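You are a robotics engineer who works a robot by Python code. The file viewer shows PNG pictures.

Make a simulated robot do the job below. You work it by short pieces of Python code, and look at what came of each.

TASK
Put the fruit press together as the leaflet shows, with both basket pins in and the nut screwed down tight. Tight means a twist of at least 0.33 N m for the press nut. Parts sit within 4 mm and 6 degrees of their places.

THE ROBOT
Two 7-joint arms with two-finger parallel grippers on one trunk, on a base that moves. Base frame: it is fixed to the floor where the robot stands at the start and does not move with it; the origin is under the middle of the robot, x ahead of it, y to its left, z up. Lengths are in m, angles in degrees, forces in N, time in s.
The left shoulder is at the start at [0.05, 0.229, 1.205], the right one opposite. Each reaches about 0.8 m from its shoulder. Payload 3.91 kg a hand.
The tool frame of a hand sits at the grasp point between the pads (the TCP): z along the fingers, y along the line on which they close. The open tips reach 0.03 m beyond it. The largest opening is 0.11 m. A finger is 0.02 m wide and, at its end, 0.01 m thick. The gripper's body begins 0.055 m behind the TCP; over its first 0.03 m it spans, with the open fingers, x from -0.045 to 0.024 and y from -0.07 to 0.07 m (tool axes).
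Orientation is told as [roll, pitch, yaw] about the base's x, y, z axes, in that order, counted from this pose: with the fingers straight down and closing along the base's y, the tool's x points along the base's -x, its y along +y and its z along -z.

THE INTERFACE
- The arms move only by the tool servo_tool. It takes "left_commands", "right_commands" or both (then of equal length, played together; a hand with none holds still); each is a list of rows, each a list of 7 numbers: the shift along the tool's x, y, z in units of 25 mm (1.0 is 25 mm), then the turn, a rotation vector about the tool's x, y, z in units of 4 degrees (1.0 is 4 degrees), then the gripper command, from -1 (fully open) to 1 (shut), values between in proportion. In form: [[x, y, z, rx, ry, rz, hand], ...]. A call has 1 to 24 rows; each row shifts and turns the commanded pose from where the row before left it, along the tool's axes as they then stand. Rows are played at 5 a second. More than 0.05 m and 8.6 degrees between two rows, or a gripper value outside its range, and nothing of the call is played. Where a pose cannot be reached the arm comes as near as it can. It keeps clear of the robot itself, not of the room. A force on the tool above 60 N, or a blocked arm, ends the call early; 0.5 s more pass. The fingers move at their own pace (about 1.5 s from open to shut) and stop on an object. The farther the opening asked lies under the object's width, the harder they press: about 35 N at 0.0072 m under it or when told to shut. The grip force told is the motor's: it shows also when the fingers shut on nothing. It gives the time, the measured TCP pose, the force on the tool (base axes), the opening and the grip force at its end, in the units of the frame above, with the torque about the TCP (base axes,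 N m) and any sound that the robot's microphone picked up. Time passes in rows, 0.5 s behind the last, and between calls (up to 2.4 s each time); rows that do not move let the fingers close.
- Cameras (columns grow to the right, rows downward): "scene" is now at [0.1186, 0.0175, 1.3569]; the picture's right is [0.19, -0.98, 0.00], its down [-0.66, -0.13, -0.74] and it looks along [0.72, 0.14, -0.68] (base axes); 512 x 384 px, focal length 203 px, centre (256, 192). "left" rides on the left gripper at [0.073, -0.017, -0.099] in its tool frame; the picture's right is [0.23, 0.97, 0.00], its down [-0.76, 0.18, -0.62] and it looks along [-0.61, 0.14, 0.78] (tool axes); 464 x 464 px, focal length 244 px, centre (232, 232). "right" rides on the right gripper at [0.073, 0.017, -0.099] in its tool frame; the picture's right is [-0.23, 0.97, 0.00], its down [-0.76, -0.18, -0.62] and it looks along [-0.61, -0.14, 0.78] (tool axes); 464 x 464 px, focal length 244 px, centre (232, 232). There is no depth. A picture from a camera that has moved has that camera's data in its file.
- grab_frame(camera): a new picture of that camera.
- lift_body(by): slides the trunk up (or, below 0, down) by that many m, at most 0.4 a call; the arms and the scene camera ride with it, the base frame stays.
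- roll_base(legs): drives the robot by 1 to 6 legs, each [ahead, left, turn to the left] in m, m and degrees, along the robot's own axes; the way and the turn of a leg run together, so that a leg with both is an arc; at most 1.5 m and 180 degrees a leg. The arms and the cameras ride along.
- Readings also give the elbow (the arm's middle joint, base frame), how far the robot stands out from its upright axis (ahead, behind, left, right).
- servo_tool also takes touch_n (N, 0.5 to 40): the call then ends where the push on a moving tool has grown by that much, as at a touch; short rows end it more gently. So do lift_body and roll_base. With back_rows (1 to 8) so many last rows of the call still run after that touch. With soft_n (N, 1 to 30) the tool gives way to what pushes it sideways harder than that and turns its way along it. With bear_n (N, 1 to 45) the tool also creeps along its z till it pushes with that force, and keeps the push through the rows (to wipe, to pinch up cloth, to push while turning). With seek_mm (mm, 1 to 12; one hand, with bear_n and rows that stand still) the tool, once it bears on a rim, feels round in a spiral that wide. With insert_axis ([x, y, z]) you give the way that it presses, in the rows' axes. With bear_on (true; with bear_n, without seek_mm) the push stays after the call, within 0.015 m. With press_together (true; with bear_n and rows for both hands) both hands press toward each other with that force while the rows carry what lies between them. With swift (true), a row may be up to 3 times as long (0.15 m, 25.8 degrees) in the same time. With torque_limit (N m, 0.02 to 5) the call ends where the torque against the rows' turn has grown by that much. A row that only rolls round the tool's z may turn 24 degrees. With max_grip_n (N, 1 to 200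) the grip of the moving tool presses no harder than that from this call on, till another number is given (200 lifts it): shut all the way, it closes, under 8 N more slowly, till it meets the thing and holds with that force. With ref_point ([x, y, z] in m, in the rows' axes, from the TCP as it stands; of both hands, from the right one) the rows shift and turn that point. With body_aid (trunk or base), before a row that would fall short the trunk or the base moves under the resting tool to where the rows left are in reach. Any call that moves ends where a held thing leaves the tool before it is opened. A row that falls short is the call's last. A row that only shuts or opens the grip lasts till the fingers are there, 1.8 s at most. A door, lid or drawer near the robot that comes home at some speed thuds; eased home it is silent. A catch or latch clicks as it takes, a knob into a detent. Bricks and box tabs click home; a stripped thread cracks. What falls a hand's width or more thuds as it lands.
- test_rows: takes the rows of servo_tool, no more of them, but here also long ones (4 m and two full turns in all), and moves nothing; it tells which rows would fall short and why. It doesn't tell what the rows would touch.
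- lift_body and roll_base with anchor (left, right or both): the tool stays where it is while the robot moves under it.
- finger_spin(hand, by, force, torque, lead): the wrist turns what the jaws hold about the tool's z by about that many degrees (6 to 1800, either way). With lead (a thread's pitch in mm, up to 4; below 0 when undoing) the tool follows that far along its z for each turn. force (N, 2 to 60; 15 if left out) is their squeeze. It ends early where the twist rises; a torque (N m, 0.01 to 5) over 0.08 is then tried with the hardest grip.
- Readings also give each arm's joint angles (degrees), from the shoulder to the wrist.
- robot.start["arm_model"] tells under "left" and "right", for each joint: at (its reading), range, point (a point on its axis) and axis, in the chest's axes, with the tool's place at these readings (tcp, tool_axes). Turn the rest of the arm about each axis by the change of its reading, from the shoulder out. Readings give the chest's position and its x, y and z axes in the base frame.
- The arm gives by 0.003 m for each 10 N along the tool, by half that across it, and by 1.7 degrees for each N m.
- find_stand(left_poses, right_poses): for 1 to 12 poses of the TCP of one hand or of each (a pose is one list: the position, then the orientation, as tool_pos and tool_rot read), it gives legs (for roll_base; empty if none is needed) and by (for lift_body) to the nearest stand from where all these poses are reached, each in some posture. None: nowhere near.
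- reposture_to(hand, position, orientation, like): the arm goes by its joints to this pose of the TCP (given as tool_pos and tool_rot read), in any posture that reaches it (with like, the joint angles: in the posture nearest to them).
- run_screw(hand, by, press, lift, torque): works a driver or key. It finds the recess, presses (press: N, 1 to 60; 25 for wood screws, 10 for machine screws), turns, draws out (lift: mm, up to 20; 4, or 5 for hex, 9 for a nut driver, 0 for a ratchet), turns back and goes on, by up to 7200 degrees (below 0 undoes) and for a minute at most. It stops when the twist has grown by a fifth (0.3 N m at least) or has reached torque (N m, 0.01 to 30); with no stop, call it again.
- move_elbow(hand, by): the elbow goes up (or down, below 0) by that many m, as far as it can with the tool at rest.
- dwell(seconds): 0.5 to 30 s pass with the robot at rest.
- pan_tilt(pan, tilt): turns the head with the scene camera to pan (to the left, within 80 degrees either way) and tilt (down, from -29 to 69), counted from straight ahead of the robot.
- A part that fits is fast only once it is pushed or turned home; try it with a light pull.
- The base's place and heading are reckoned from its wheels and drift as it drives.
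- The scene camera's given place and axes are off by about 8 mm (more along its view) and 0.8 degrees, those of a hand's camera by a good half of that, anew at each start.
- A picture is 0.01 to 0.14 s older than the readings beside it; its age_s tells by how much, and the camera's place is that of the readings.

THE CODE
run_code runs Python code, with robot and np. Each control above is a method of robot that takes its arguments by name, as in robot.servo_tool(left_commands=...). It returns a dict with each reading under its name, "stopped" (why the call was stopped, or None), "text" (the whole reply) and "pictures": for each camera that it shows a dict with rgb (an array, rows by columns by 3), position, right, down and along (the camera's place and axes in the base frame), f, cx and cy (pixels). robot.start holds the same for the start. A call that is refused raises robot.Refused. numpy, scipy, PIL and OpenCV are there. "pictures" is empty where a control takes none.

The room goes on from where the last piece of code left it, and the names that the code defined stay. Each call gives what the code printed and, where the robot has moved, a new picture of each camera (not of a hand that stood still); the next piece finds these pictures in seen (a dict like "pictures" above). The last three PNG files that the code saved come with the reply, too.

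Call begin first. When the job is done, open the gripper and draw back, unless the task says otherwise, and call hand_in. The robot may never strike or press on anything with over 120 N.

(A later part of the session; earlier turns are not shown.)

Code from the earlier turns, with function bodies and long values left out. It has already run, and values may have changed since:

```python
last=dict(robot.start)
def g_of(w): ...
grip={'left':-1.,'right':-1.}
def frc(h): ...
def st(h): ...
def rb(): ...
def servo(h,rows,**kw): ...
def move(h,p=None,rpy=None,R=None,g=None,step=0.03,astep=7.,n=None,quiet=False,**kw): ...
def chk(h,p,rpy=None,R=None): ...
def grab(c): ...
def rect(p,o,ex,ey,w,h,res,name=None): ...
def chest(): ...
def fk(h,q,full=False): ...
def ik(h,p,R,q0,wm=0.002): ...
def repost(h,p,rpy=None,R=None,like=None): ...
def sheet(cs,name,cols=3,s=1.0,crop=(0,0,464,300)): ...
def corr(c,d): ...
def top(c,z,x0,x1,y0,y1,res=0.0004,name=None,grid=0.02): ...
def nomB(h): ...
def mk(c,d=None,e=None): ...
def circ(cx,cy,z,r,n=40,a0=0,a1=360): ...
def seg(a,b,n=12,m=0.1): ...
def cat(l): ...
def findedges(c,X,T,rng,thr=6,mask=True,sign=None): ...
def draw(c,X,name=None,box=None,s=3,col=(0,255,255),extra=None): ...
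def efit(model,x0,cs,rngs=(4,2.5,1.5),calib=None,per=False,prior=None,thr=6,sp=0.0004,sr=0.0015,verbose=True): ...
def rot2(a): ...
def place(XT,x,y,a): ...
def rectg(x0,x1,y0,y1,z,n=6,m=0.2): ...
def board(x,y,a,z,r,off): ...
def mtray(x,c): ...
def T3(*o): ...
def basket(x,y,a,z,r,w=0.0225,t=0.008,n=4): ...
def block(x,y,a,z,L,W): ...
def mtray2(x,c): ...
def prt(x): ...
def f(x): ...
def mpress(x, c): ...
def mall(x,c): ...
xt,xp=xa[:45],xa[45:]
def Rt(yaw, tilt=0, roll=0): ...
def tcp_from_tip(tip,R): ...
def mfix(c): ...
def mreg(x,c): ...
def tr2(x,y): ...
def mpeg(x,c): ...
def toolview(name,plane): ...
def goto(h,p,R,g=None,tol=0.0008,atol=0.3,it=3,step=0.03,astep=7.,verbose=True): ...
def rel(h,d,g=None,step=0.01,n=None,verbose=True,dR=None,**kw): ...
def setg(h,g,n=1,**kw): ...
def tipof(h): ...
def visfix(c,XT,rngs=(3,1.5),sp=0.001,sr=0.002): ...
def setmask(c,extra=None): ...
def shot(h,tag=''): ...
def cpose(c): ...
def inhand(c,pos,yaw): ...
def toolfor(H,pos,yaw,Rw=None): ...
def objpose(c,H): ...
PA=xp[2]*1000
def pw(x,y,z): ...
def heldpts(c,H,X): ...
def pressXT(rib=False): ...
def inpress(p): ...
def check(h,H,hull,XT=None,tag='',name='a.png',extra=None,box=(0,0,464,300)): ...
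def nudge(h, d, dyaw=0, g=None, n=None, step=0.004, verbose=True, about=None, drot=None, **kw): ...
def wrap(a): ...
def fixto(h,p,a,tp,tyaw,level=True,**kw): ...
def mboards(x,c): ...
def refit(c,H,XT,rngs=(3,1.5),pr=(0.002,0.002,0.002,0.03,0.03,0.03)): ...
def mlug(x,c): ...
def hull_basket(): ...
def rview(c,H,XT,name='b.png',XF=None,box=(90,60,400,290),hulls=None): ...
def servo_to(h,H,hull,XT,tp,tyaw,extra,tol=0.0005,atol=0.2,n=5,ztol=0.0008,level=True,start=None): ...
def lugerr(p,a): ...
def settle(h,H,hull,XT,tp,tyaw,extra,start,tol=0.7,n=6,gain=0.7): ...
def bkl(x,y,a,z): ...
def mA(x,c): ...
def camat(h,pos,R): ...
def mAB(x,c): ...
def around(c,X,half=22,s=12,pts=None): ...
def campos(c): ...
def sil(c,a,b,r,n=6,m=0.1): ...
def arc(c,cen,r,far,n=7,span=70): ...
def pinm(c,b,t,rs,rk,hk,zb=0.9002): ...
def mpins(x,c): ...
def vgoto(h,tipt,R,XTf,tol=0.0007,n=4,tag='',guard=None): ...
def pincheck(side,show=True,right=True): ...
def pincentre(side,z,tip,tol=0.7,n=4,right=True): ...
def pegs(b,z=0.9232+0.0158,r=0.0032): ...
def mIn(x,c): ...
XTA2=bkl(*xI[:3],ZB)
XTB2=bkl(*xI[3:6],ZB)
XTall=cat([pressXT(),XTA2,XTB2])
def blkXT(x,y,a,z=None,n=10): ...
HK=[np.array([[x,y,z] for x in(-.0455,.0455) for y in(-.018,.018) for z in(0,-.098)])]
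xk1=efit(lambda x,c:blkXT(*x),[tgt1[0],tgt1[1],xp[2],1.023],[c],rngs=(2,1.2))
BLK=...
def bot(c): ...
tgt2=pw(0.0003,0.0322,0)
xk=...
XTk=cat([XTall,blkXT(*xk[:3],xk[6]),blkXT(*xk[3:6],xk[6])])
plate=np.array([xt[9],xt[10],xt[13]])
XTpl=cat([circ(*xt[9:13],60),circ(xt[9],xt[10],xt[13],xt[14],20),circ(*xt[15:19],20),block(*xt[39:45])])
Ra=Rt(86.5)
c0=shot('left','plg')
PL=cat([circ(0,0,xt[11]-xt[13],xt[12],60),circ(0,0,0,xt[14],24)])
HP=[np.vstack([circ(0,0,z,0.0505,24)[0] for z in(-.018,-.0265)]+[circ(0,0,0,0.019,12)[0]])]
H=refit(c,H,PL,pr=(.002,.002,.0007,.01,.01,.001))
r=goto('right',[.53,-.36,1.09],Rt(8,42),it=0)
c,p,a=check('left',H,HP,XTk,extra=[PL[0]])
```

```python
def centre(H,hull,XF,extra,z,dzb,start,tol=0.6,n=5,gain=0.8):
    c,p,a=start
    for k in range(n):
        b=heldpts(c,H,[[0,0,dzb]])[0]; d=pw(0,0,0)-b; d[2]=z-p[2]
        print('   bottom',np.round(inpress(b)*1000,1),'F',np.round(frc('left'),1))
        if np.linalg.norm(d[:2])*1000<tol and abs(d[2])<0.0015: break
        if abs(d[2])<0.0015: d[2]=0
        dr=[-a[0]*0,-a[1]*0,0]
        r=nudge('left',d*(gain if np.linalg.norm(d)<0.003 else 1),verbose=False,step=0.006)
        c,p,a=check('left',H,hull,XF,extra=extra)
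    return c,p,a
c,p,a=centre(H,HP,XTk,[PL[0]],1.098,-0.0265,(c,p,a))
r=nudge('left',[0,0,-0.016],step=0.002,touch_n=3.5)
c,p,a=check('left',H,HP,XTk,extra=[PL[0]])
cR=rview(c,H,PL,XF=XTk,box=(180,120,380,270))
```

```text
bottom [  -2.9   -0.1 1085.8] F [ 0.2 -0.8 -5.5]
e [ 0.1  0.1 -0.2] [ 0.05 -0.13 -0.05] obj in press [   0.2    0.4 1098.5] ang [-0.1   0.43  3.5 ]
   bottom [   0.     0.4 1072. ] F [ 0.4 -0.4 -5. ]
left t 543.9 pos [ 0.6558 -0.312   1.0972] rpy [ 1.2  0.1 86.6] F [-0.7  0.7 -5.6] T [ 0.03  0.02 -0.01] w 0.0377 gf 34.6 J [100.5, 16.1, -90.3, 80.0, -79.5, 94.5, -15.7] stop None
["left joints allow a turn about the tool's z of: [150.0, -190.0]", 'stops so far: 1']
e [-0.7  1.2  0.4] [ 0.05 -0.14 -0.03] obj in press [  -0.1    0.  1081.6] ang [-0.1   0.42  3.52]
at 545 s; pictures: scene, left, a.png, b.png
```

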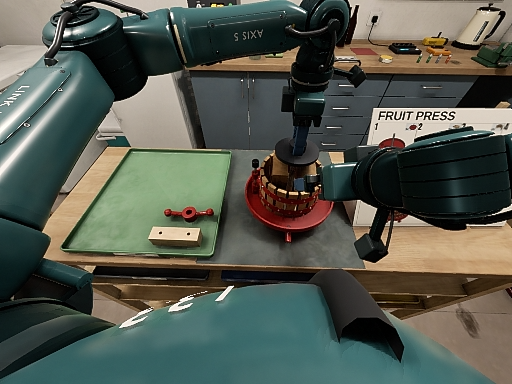

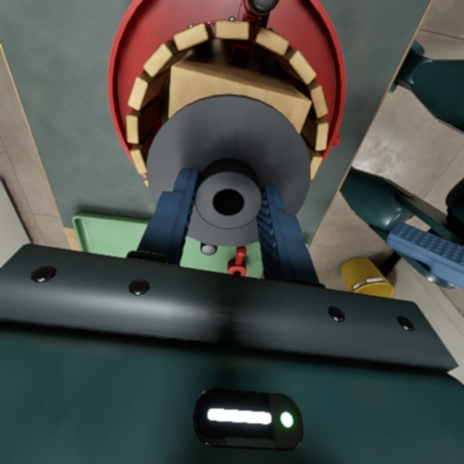

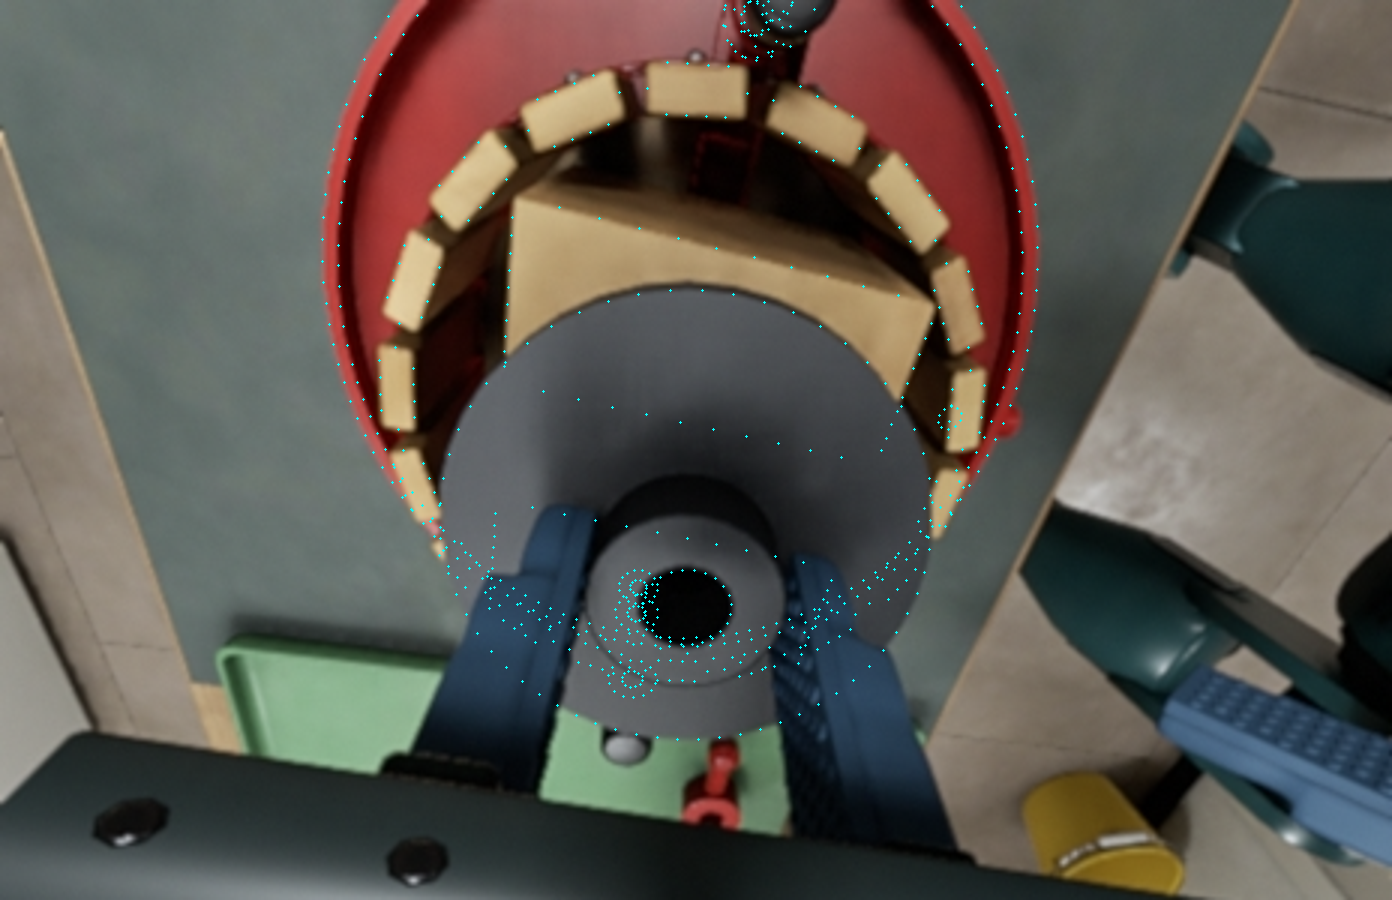

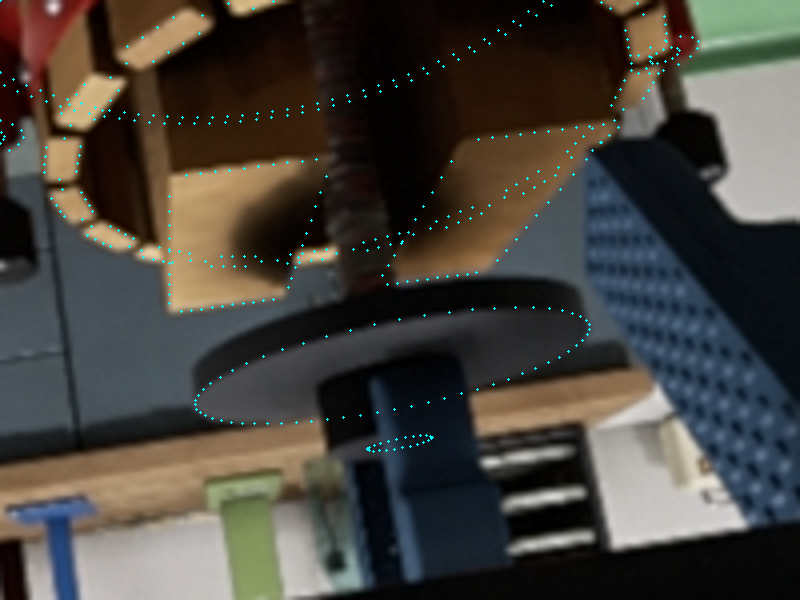

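```python
r=nudge('left',[0,0,-0.026],step=0.004,touch_n=4.5,verbose=False); print(r['stopped'])
c,p,a=check('left',H,HP,XTk,extra=[PL[0]])
d=(pw(0,0,0)-p)*0.6; d[2]=-0.010
r=nudge('left',d,step=0.0015,touch_n=7)
c,p,a=check('left',H,HP,XTk,extra=[PL[0]]); st('left')
cR=rview(c,H,PL,XF=XTk,box=(180,120,380,270))
```

```text
None
e [-0.3 -0.4 -0.6] [ 0.03 -0.15 -0.05] obj in press [  -0.6   -0.5 1055.5] ang [-0.12  0.41  3.5 ]
left t 549.0 pos [ 0.6574 -0.3114  1.0659] rpy [ 0.6 -0.1 86.6] F [-1.9  1.  -0.5] T [ 0.07 -0.2   0.05] w 0.0377 gf 35.2 J [97.6, 16.5, -92.0, 81.3, -82.2, 91.5, -15.2] stop None
["left joints allow a turn about the tool's z of: [150.0, -190.0]", 'stops so far: 1']
e [-1.5  0.8  0. ] [ 0.01 -0.03 -0.04] obj in press [   0.5    0.2 1049.9] ang [ 0.02 -0.18  3.51]
left t 549.5 pos [ 0.6573 -0.3114  1.0659] rpy [ 0.5 -0.1 86.6] F [-0.8 -1.2  2.3] T [ 0.08 -0.27  0.01] w 0.0377 gf 35.2 J [97.7, 16.5, -92.1, 81.4, -82.2, 91.4, -15.1] stop None
at 550 s; pictures: scene, left, a.png, b.png
```

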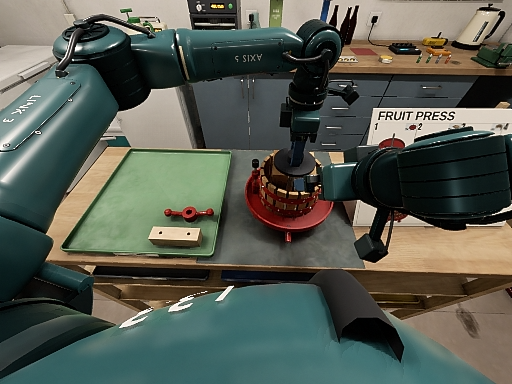

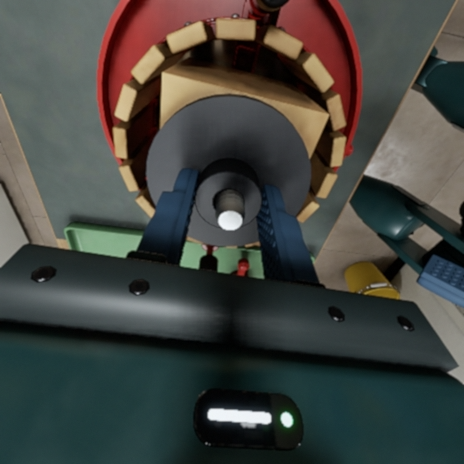

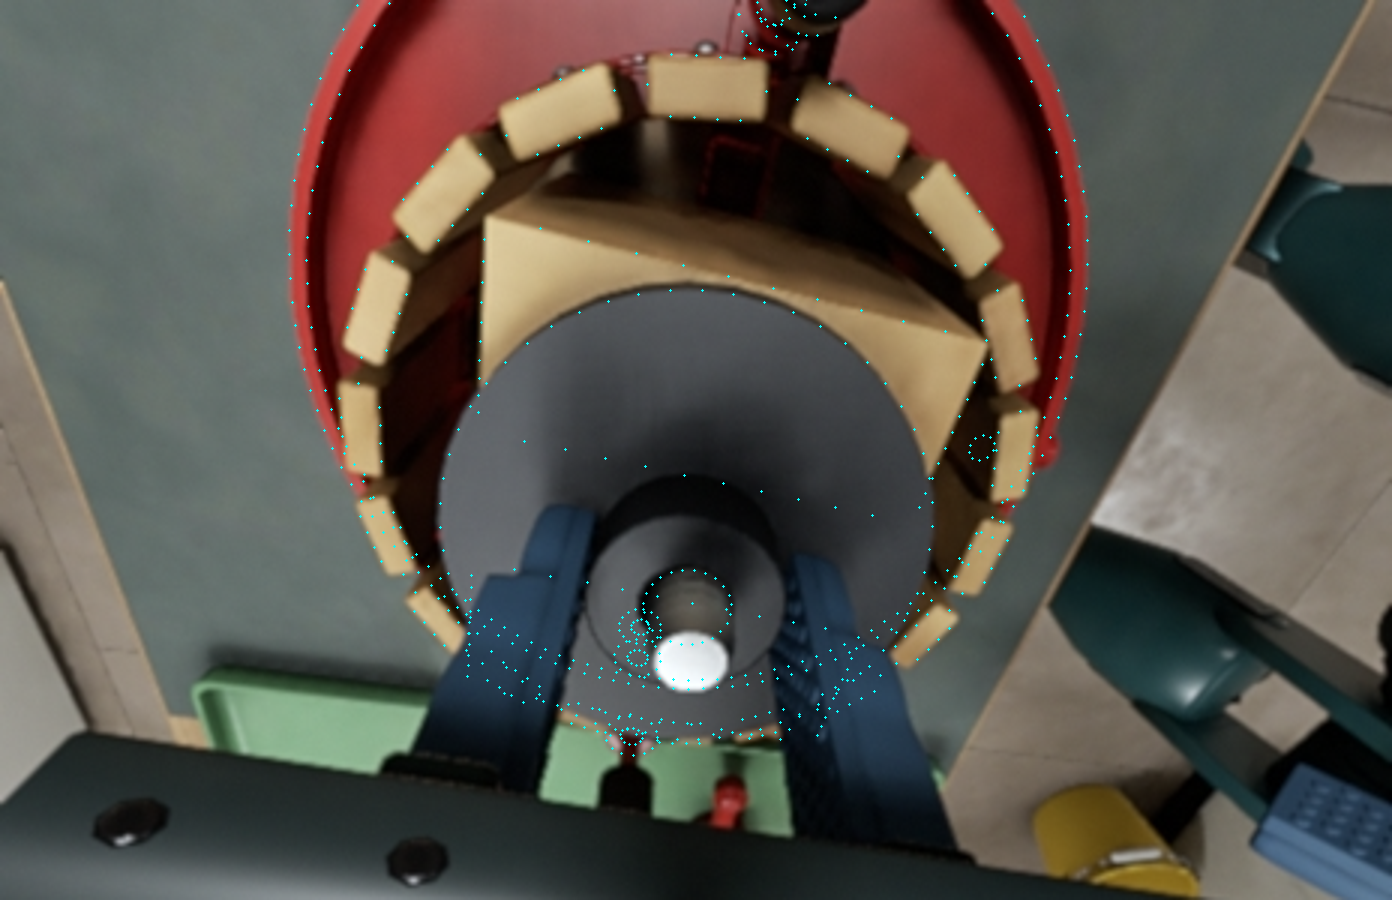

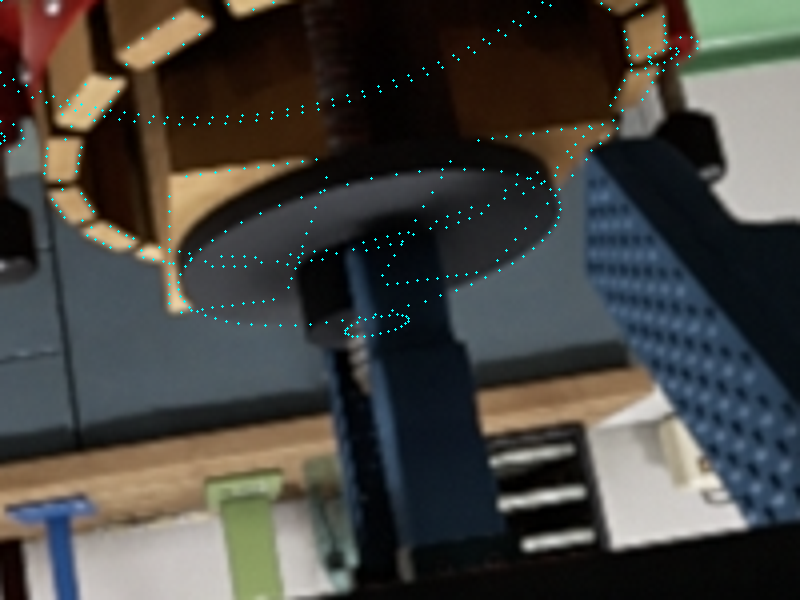

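```python
r=setg('left',g_of(0.052),n=3)
r=nudge('left',[0,0,0.03],step=0.008,verbose=False)
r=nudge('left',[0,0,0.05],step=0.02,verbose=False)
c=shot('left','pldone'); 
XTup=cat([pressXT(),XTA2,XTB2])
visfix(c,XTup)
def plXT(x,y,z): return PL[0]+[x,y,z],PL[1]
xpl=efit(lambda x,c:cat([plXT(*x)]),[xp[0],xp[1],1.0495],[c],rngs=(2,1.2)); print(inpress(xpl)*1000)
nut=np.array([xt[15],xt[16],xt[17]])
XTn=cat([circ(*xt[15:19],36),circ(xt[15],xt[16],xt[17],xt[19],20),block(*xt[39:45])])
Ra=Rt(92.4)
r=goto('left',[.62,-.14,1.14],Ra,it=0)
r=goto('left',nut+[0,0,0.10],Ra,it=0)
r=goto('left',nut+[0,0,0.042],Ra,it=0)
c=vgoto('left',nut+[0,0,0.008],Ra,XTn,tol=0.0015,n=1)
top(c,0.8767,0.55,0.64,-0.12,0.04,res=0.00015,name='a.png',grid=0.01);
```

```text
left t 551.3 pos [ 0.6574 -0.3112  1.0659] rpy [ 0.5 -0.1 86.6] F [ 0.4 -0.4  0.2] T [ 0.01 -0.    0.02] w 0.0514 gf 0.1 J [97.7, 16.6, -92.1, 81.5, -82.3, 91.5, -15.1] stop None
rng 2 n 73 med 0.359 inl 0.81
rng 1.2 n 65 med 0.285 inl 1.0
[   1.2447   -0.517  1051.3707]
left t 555.7 pos [ 0.6213 -0.1394  1.1369] rpy [ 0.1  0.2 92.4] F [-0.3 -0.1  0.7] T [0.03 0.01 0.05] w 0.0514 gf 0.1 J [104.8, 47.9, -86.6, 108.3, -75.9, 100.2, -11.9] stop None
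  err mm [ 1.3  0.6 -3.1] []
left t 557.5 pos [ 0.5915 -0.0411  0.987 ] rpy [ 0.1 -0.3 92.4] F [-0.2 -0.9  0. ] T [ 0.02  0.   -0.01] w 0.0514 gf 0.1 J [88.0, 69.5, -94.3, 123.2, -94.0, 85.5, -20.2] stop None
  err mm [-4.2 -2.6 -2.1] []
left t 558.4 pos [ 0.5965 -0.0369  0.9328] rpy [-0.3  0.1 92.6] F [-0.1 -0.3  0.2] T [-0.01 -0.01 -0.02] w 0.0514 gf 0.0 J [84.4, 68.6, -100.6, 120.5, -100.2, 77.3, -20.7] stop None
  err mm [0.8 1.5 1.7] []
  tip err [1.4 1.4 6.7] [ 0.01 -0.39  0.18] F [0.7 0.2 0.4]
  tip err [-0.2 -0.1  0.9] [-0.2   0.1   0.18] F [-0.1  0.2  0.7]
at 560 s; pictures: scene, left, a.png
```

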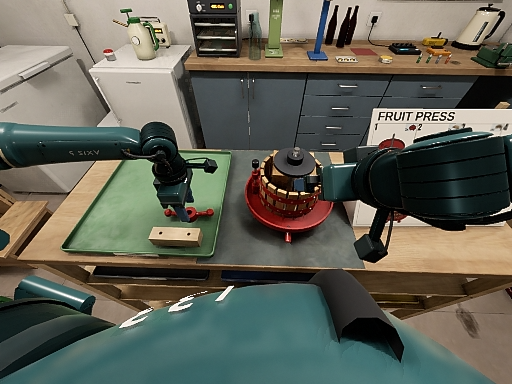

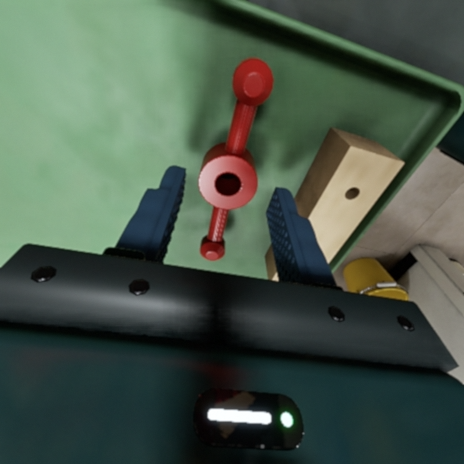

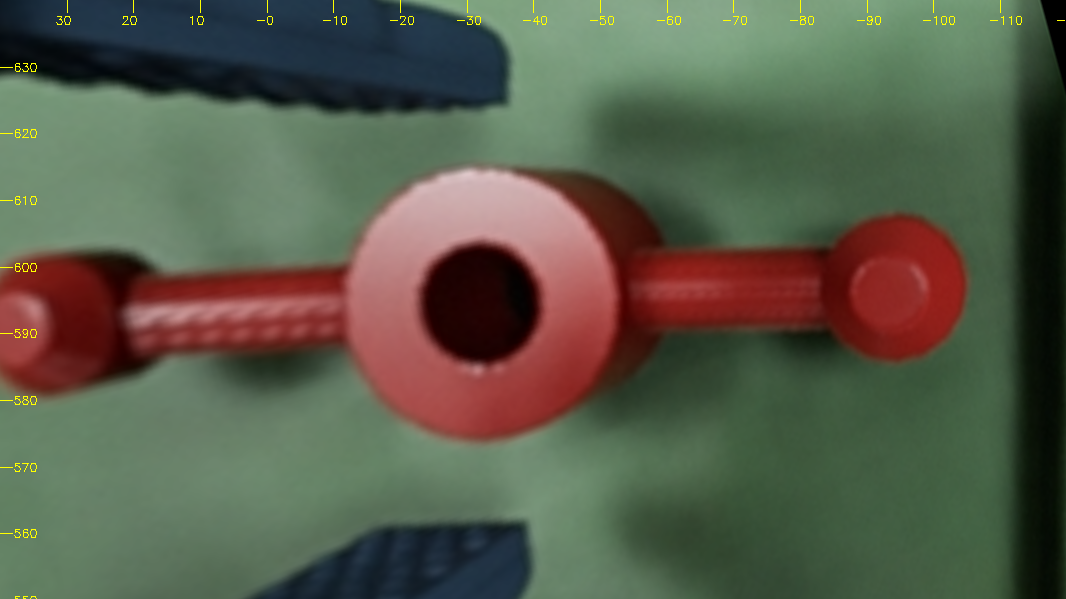

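```python
c=vgoto('left',nut+[0,0,-0.019],Ra,XTn,tol=0.0004,n=6,guard=3)
r=setg('left',1.0,max_grip_n=35)
c0=shot('left','ng'); st('left'); visfix(c0,XTn)
H=inhand(c0,nut,2.4); print(H)
NT=cat([circ(0,0,0,xt[18],36),circ(0,0,0,xt[19],20)])
r=nudge('left',[0,0,0.04],step=0.008)
c=shot('left','ng'); H=refit(c,H,NT,pr=(.002,.002,.0004,.002,.002,.001)); print(H)
draw(c,heldpts(c,H,NT[0]),'a.png',s=5,box=(130,60,340,270));
```

```text
tip err [-0.1 -0.1 27.9] [-0.2   0.09  0.18] F [ 0.7 -0.1 -0.2]
  tip err [-1.1 -0.8  1.3] [-0.21  0.11  0.19] F [-1.   0.6  0.2]
  tip err [-0.1  0.1  0.4] [-0.21  0.12  0.18] F [-0.5  0.1  0.1]
left t 564.0 pos [ 0.5963 -0.0382  0.8997] rpy [ 0.1  0.2 92.6] F [ 1.  -0.2 -0.4] T [ 0.02 -0.04  0.01] w 0.0376 gf 35.0 J [80.2, 66.9, -102.1, 118.1, -103.6, 73.3, -20.3] stop None
left t 564.6 pos [ 0.5963 -0.0382  0.8997] rpy [ 0.1  0.2 92.6] F [-0.5  0.  -0.1] T [ 0.01  0.01 -0.01] w 0.0375 gf 34.9 J [80.2, 66.9, -102.1, 118.1, -103.6, 73.3, -20.3] stop None
(array([0.0004, 0.0005, 0.0111]), array([[ 0.0034, -1.    ,  0.0034],
       [-1.    , -0.0034,  0.0019],
       [-0.0019, -0.0034, -1.    ]]))
left t 566.1 pos [ 0.5971 -0.0366  0.9402] rpy [ 0.2  0.2 92.6] F [ 0.3 -0.1 -2.5] T [ 0.   -0.02  0.01] w 0.0375 gf 34.9 J [84.1, 68.8, -98.7, 120.5, -99.0, 78.9, -21.2] stop None
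["left joints allow a turn about the tool's z of: [150.0, -190.0]", 'stops so far: 1']
rng 3 n 41 med 0.414 inl 0.78
rng 1.5 n 35 med 0.388 inl 0.89
in-hand shift [-0.06  0.14 -0.24] [-0.02  0.   -0.  ]
(array([0.0003, 0.0005, 0.0113]), array([[ 0.0034, -1.    ,  0.003 ],
       [-1.    , -0.0034,  0.0018],
       [-0.0018, -0.003 , -1.    ]]))
at 567 s; pictures: scene, left, a.png
```

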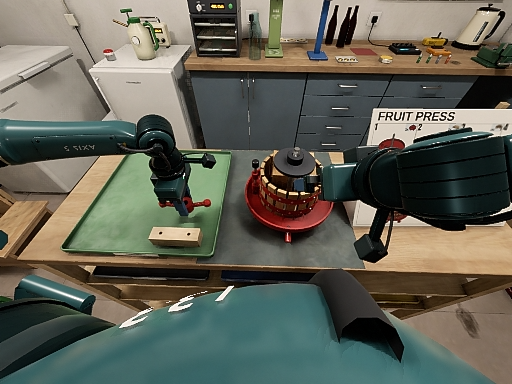

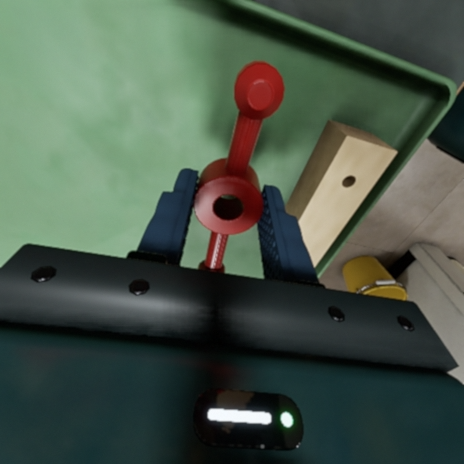

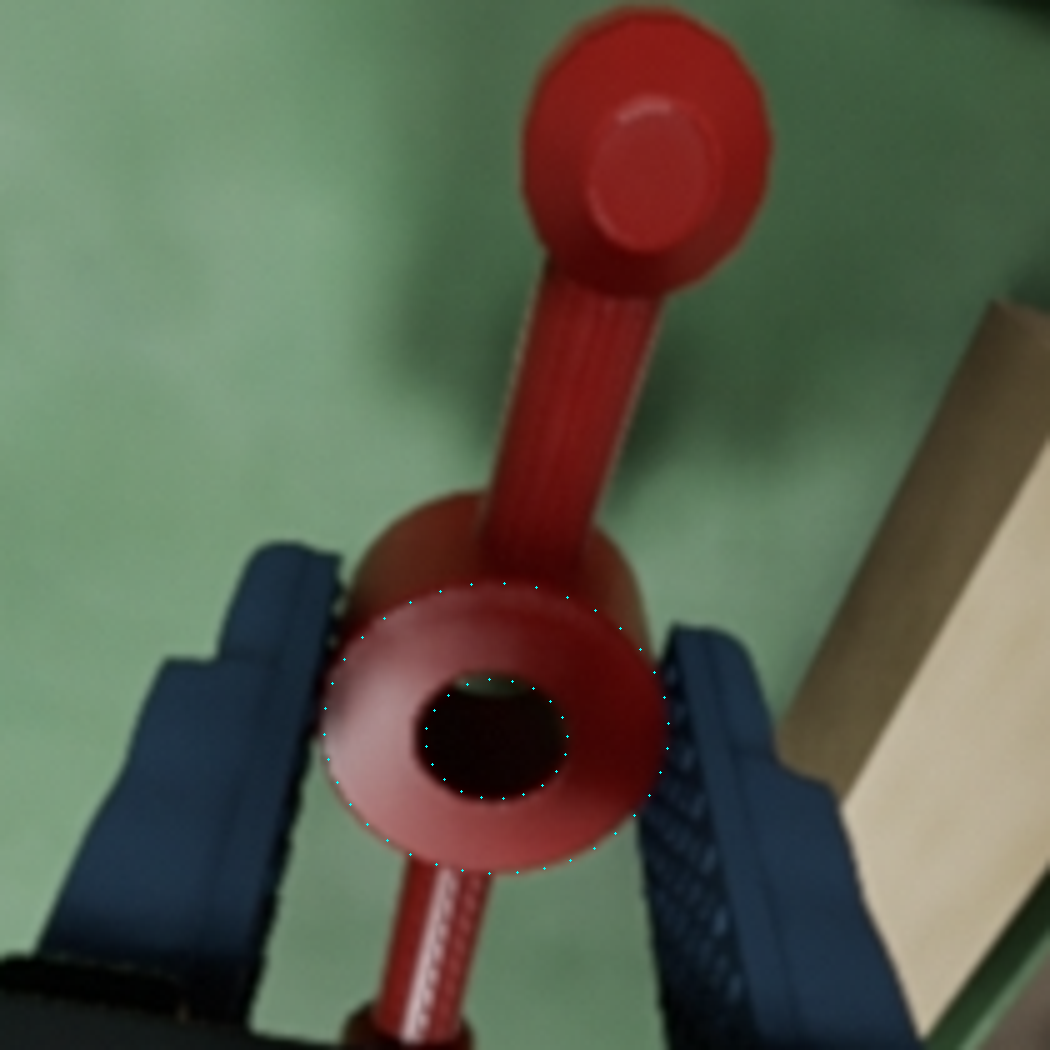

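```python
H=(np.array([0.0003,0.0001,0.0112]),H[1])
HN=[np.vstack([circ(0,0,z,0.0195,16)[0] for z in(0,-.024)]),np.array([[x,y,z] for x in(-.011,.011) for y in(-.07,.07) for z in(-.002,-.022)])]
r=goto('right',[.505,-.375,1.085],Rt(10,40),it=0)
r=goto('left',*toolfor(H,[.61,-.05,1.08],2.4),it=0,step=0.025)
r=goto('left',*toolfor(H,[.65,-.13,1.13],80),it=0,step=0.025)
r=goto('left',*toolfor(H,pw(0,0.06,1.13),155),it=0,step=0.025)
r=goto('left',*toolfor(H,pw(0,0,1.115),155),it=0,step=0.015)
XTf=cat([XTk,circ(xp[0]+.0005,xp[1],1.0315,xt[12],60)])
c,p,a=check('left',H,HN,XTf,extra=[NT[0]])
c,p,a=centre(H,HN,XTf,[NT[0]],1.096,-0.024,(c,p,a),tol=0.5)
cR=rview(c,H,NT,XF=XTk,box=(180,120,380,270))
```

```text
right t 567.2 pos [ 0.5061 -0.3742  1.0824] rpy [  0.4 -40.    9.5] F [ 0.7  1.  -0.1] T [-0.02  0.02  0.01] w 0.1099 gf 0.0 J [116.1, 35.7, -108.8, 142.6, -121.7, 68.6, -86.4] stop None
  err mm [ 1.1  0.8 -2.6] []
left t 569.0 pos [ 0.6091 -0.0492  1.0915] rpy [ 0.2  0.2 92.6] F [-0.3 -0.5 -2.2] T [ 0.02  0.   -0.01] w 0.0375 gf 35.3 J [98.6, 65.7, -86.3, 117.9, -81.1, 98.5, -20.9] stop None
  err mm [-1.   0.5  0.3] []
left t 571.9 pos [ 0.6509 -0.1317  1.1404] rpy [ -0.3   0.1 170.1] F [-0.2  0.2 -2.5] T [ 0.03  0.01 -0.01] w 0.0375 gf 35.6 J [104.9, 46.9, -86.8, 101.7, -77.3, 101.7, 60.0] stop None
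  err mm [ 1.3 -1.9 -0.8] []
left t 574.5 pos [ 0.6586 -0.2519  1.142 ] rpy [   0.5    0.2 -114.5] F [-0.5 -0.4 -2.1] T [-0.02 -0.02 -0.01] w 0.0375 gf 34.9 J [107.8, 26.1, -92.2, 87.5, -74.7, 96.1, 141.0] stop None
  err mm [ 0.4 -0.   0.8] []
left t 576.1 pos [ 0.6515 -0.3113  1.1233] rpy [   0.    -0.1 -115.1] F [-0.1 -0.6 -2.3] T [ 0.02 -0.02  0.01] w 0.0375 gf 34.8 J [105.6, 15.9, -92.6, 80.0, -75.4, 94.2, 142.6] stop None
  err mm [-3.1  0.4 -2.9] []
e [ 0.  -0.1  1.5] [ 0.03 -0.07  0.02] obj in press [  -3.1    0.  1114. ] ang [  0.21  -0.06 158.2 ]
   bottom [  -3.1   -0.  1090. ] F [-0.6 -0.4 -2.2]
e [ 0.3 -1.1  0.6] [ 0.01 -0.05  0.04] obj in press [   0.6    0.3 1097.3] ang [  0.24  -0.06 158.22]
   bottom [   0.5    0.2 1073.3] F [ 0.5 -0.2 -2.8]
e [ 0.4 -0.9  0.7] [ 0.05 -0.07  0.01] obj in press [   0.7    0.5 1097.3] ang [  0.3   -0.07 158.19]
   bottom [   0.6    0.4 1073.3] F [-0.3  0.  -3. ]
e [-0.   0.1 -0.3] [ 0.02 -0.05  0.06] obj in press [  -0.2    0.2 1097.5] ang [  0.23  -0.06 158.24]
   bottom [  -0.3    0.2 1073.5] F [ 0.8 -0.4 -2.4]
at 581 s; pictures: scene, right, left, a.png, b.png
```

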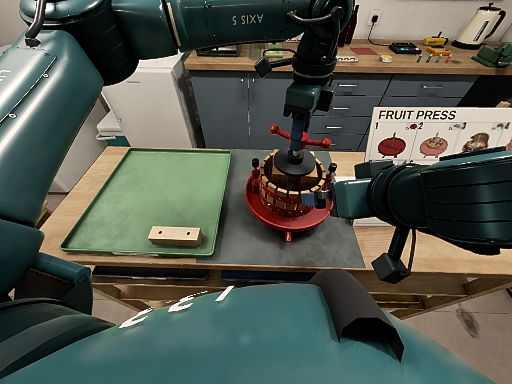

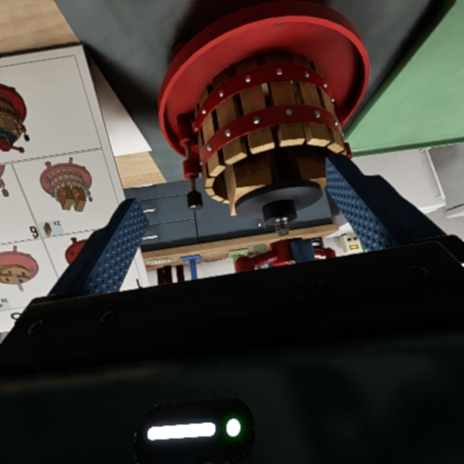

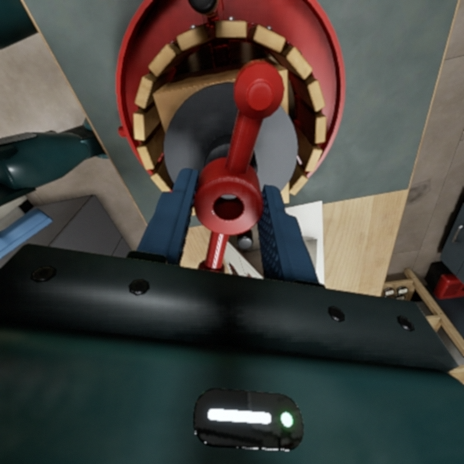

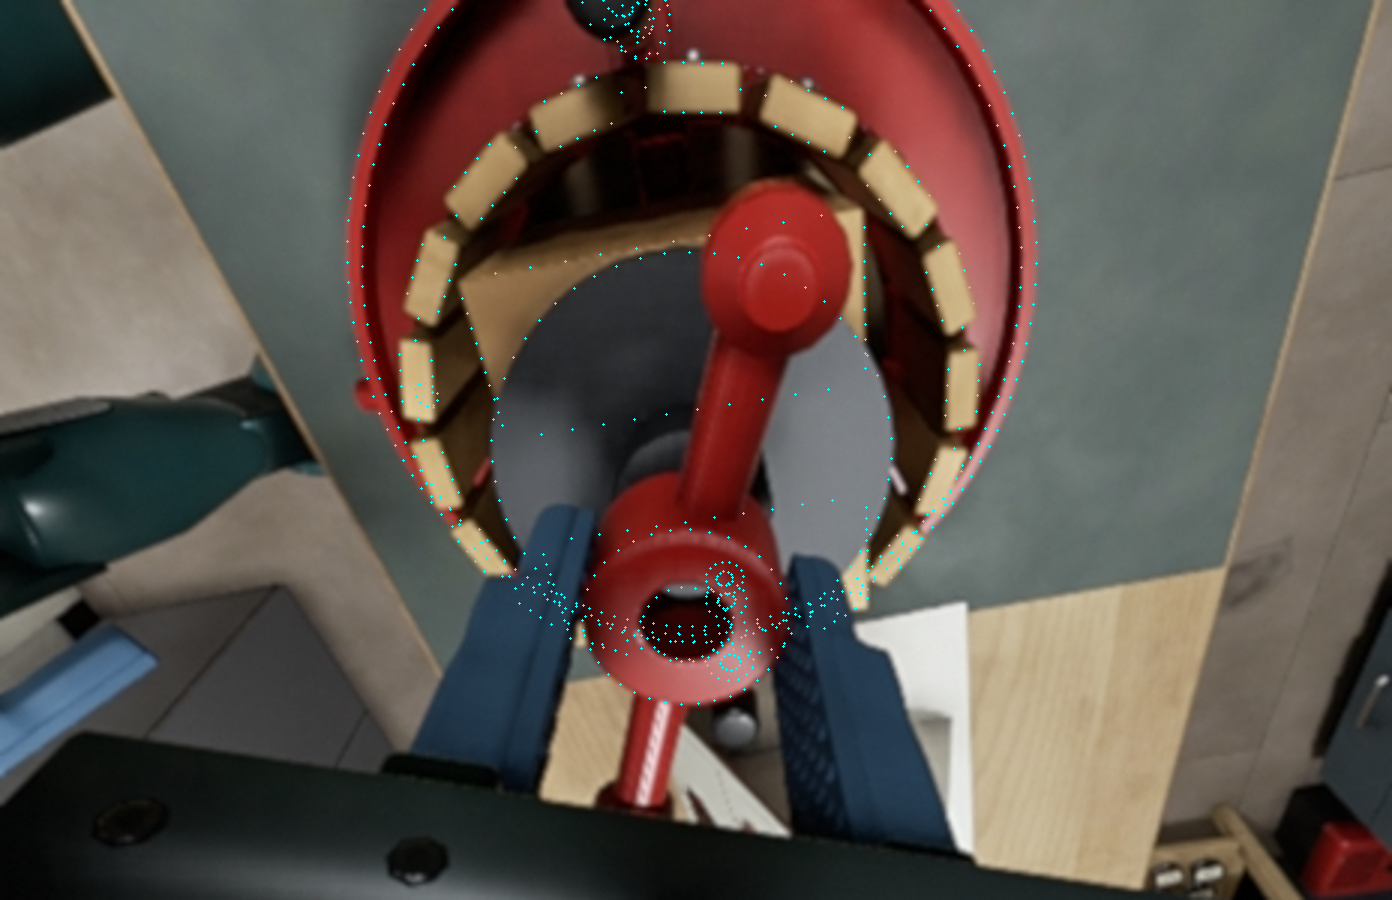

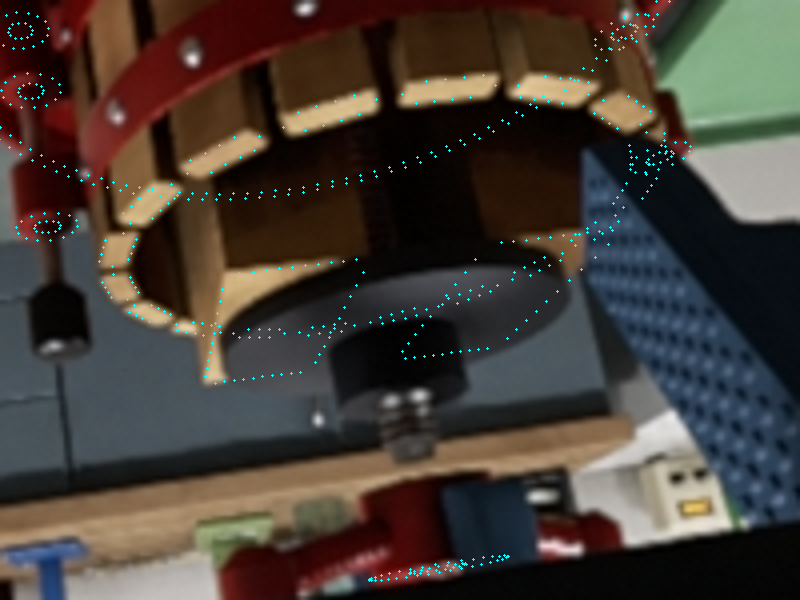

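```python
r=nudge('left',[0,0,-0.018],step=0.0015,touch_n=4)
c,p,a=check('left',H,HN,XTf,extra=[NT[0]]); st('left')
cR=rview(c,H,NT,XF=XTk,box=(220,160,350,270))
```

```text
left t 583.0 pos [ 0.6552 -0.3131  1.0997] rpy [   0.    -0.2 -115.1] F [-0.7  0.1 -1.9] T [-0.01  0.    0.  ] w 0.0375 gf 34.9 J [104.4, 16.0, -95.1, 80.5, -76.1, 91.1, 142.5] stop stopped in row 9 (left hand): the force on the tool changed by as much as was asked; the commanded pose now lies on the row's line, as far along as the tool got
["left joints allow a turn about the tool's z of: [310.0, -30.0]", 'stops so far: 1', "stopped in row 9 (left hand): the force on the tool changed by as much as was asked; the commanded pose now lies on the row's line, as far along as the tool got"]
e [-0.8  0.7  0.2] [ 0.06 -0.05  0.02] obj in press [  -0.2   -0.7 1088.7] ang [  0.3   -0.08 158.2 ]
left t 583.5 pos [ 0.6552 -0.3131  1.0997] rpy [   0.    -0.2 -115.1] F [-2.3 -1.5 -3. ] T [-0.    0.02  0.02] w 0.0375 gf 34.3 J [104.4, 16.1, -95.1, 80.5, -76.1, 91.1, 142.4] stop None
at 584 s; pictures: scene, left, a.png, b.png
```

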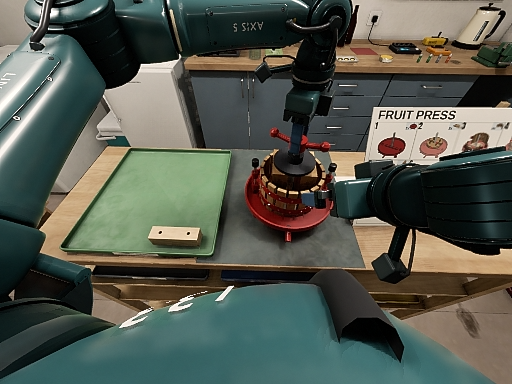

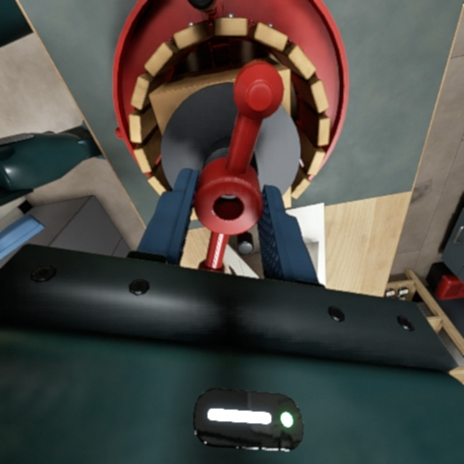

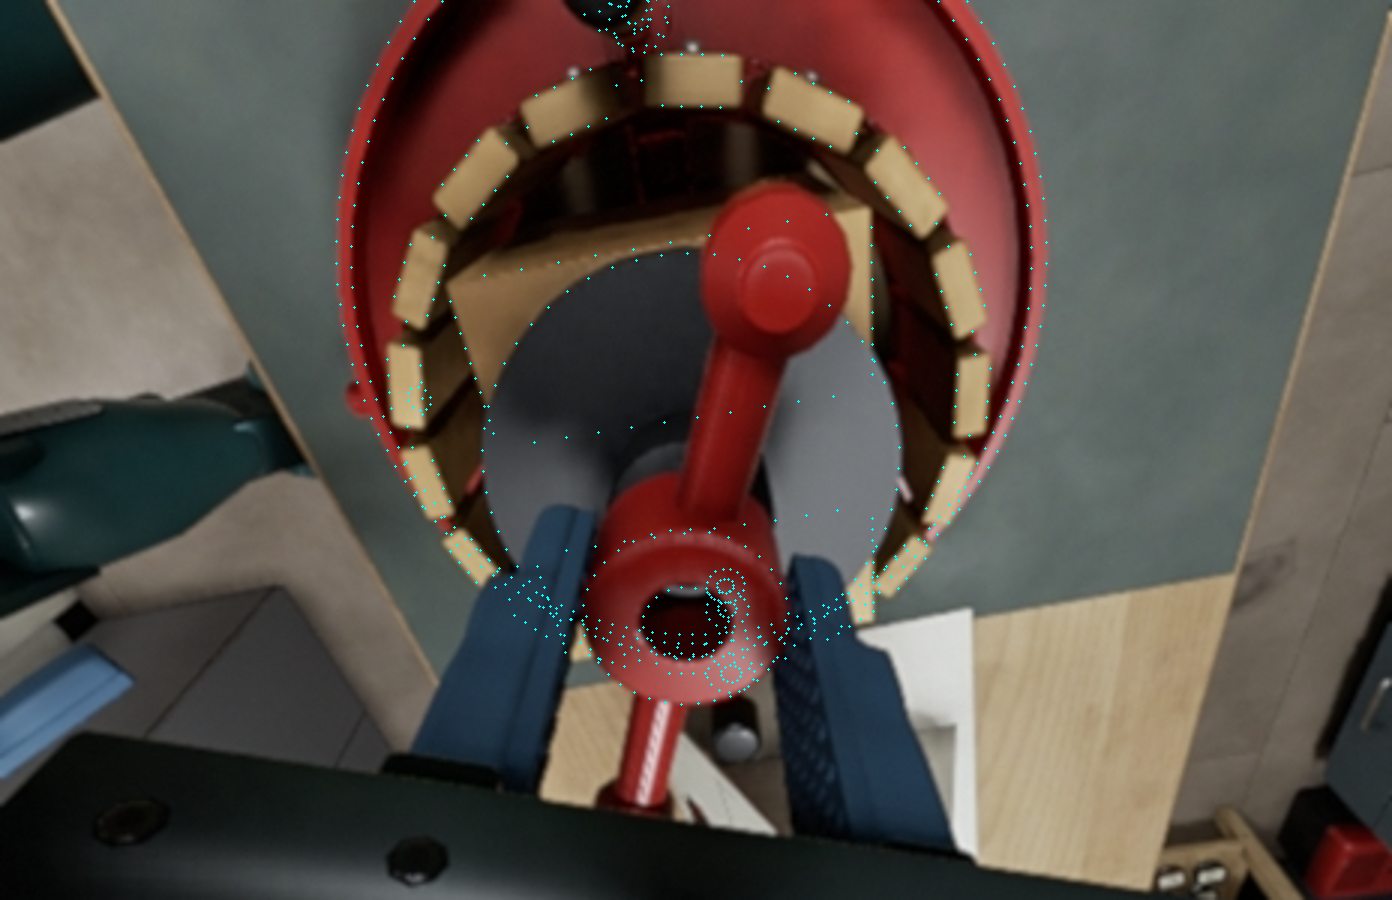

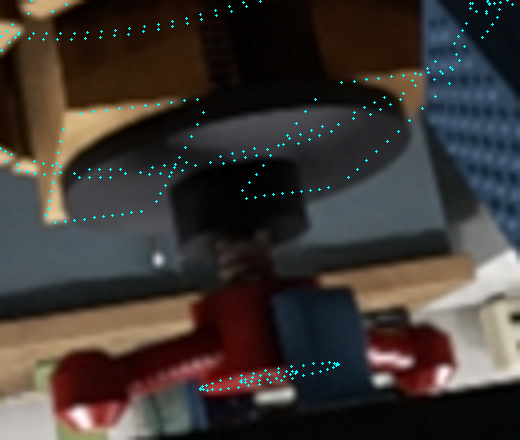

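```python
def extra_text(r): return [l for l in r['text'].split('\n') if not l.startswith(('left_','right_','clock','trunk','robot x','stands','chest','head','stops so'))]
def turn(deg,per=7.5,dz=0.0,**kw):
    n=int(np.ceil(abs(deg)/per)); r=servo('left',[[0,0,dz/n/0.025,0,0,deg/n/4,grip['left']]]*n,**kw); st('left'); print('  ',extra_text(r)); return r
for k in range(3):
    r=turn(90,bear_n=5,torque_limit=0.25)
    c,p,a=check('left',H,HN,XTf,extra=[NT[0]]); print('   F',np.round(frc('left'),1),last['left_wrist_torque'])
    if r['stopped']: break
cR=rview(c,H,NT,XF=XTk,box=(220,160,350,270))
```

```text
left t 586.8 pos [ 0.6557 -0.3115  1.0983] rpy [  0.   -0.1 155.3] F [-3.   1.7  0.2] T [0.05 0.01 0.01] w 0.0375 gf 35.1 J [100.5, 16.1, -89.8, 80.4, -80.3, 94.9, 53.5] stop None
   ["left joints allow a turn about the tool's z of: [220.0, -120.0]"]
e [-1.7  0.1  0.5] [ 0.11  0.02 -0.04] obj in press [  -0.7   -0.2 1087.6] ang [ 0.33 -0.19 68.54]
   F [-3.5  0.3  0.2] [0.0, 0.04, 0.06]
left t 590.2 pos [ 0.6549 -0.3111  1.098 ] rpy [ 0.1 -0.1 65.2] F [-1.3  2.8  1.2] T [-0.05  0.    0.05] w 0.0375 gf 35.1 J [97.8, 16.0, -86.0, 80.4, -83.6, 97.4, -36.2] stop None
   ["left joints allow a turn about the tool's z of: [130.0, -210.0]"]
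e [-0.   0.3  0. ] [ 0.04 -0.08 -0.  ] obj in press [  -0.3    0.5 1086.8] ang [  0.34  -0.17 -21.62]
   F [-0.9  2.3  0.9] [0.0, 0.03, 0.05]
left t 593.5 pos [ 0.656  -0.3123  1.0975] rpy [  0.   -0.2 -24.9] F [ 0.2 -0.4  2.1] T [-0.01  0.01  0.06] w 0.0375 gf 34.9 J [95.8, 15.9, -83.3, 80.6, -85.9, 99.0, -126.0] stop None
   ["left joints allow a turn about the tool's z of: [40.0, -300.0]"]
e [-0.5  0.5 -0.7] [ 0.03 -0.02  0.1 ] obj in press [   0.4   -0.1 1085.6] ang [   0.27   -0.07 -111.61]
   F [ 1.  -0.3  3.2] [-0.04, 0.02, 0.03]
at 595 s; pictures: scene, left, a.png, b.png
```

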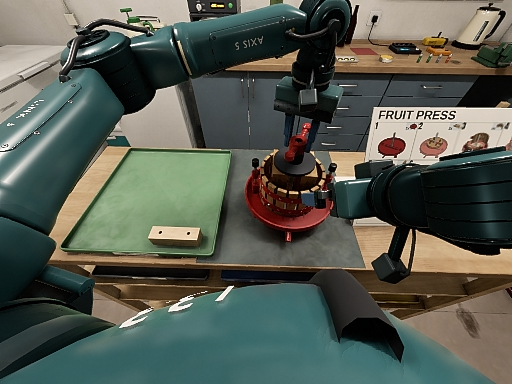

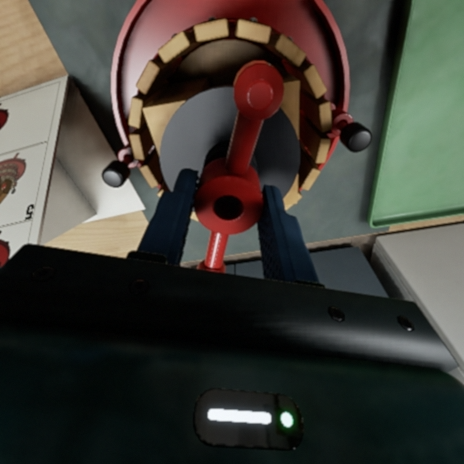

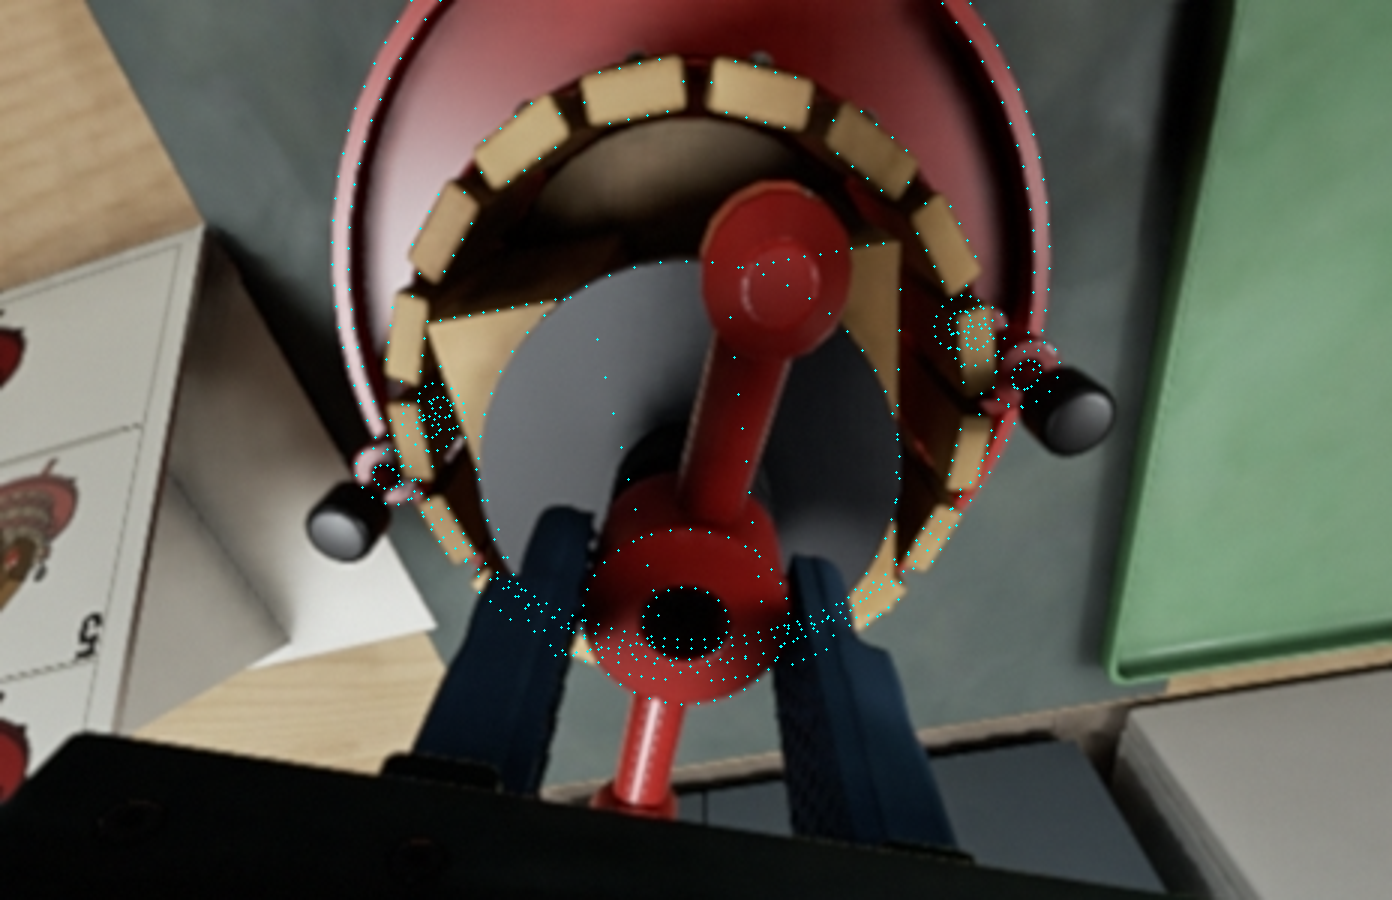

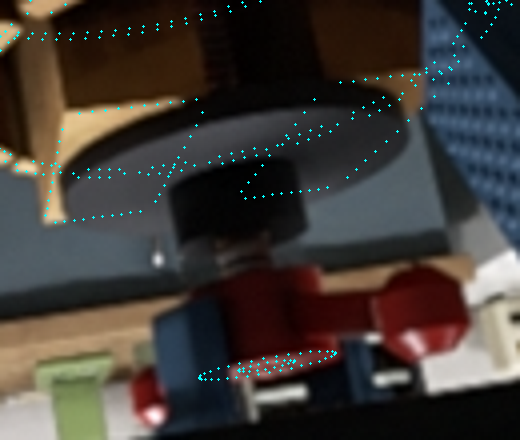

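```python
r=nudge('left',[0,0,0.005],step=0.001,touch_n=9)
c,p,a=check('left',H,HN,XTf,extra=[NT[0]]); print('   F',np.round(frc('left'),1))
```

```text
left t 596.3 pos [ 0.656  -0.3123  1.0975] rpy [ -0.1  -0.1 -24.8] F [-1.1  0.3 -3.6] T [ 0.02 -0.03 -0.06] w 0.0375 gf 34.9 J [95.8, 15.9, -83.3, 80.6, -85.9, 99.0, -126.0] stop stopped in row 5 (left hand): the force on the tool changed by as much as was asked; the commanded pose now lies on the row's line, as far along as the tool got
["left joints allow a turn about the tool's z of: [40.0, -300.0]", 'stops so far: 1', "stopped in row 5 (left hand): the force on the tool changed by as much as was asked; the commanded pose now lies on the row's line, as far along as the tool got"]
e [-0.5  0.7 -0.6] [ 0.1  -0.04  0.  ] obj in press [   0.4   -0.  1085.7] ang [   0.26   -0.1  -111.51]
   F [-1.1 -0.1 -3. ]
at 597 s; pictures: scene, a.png
```

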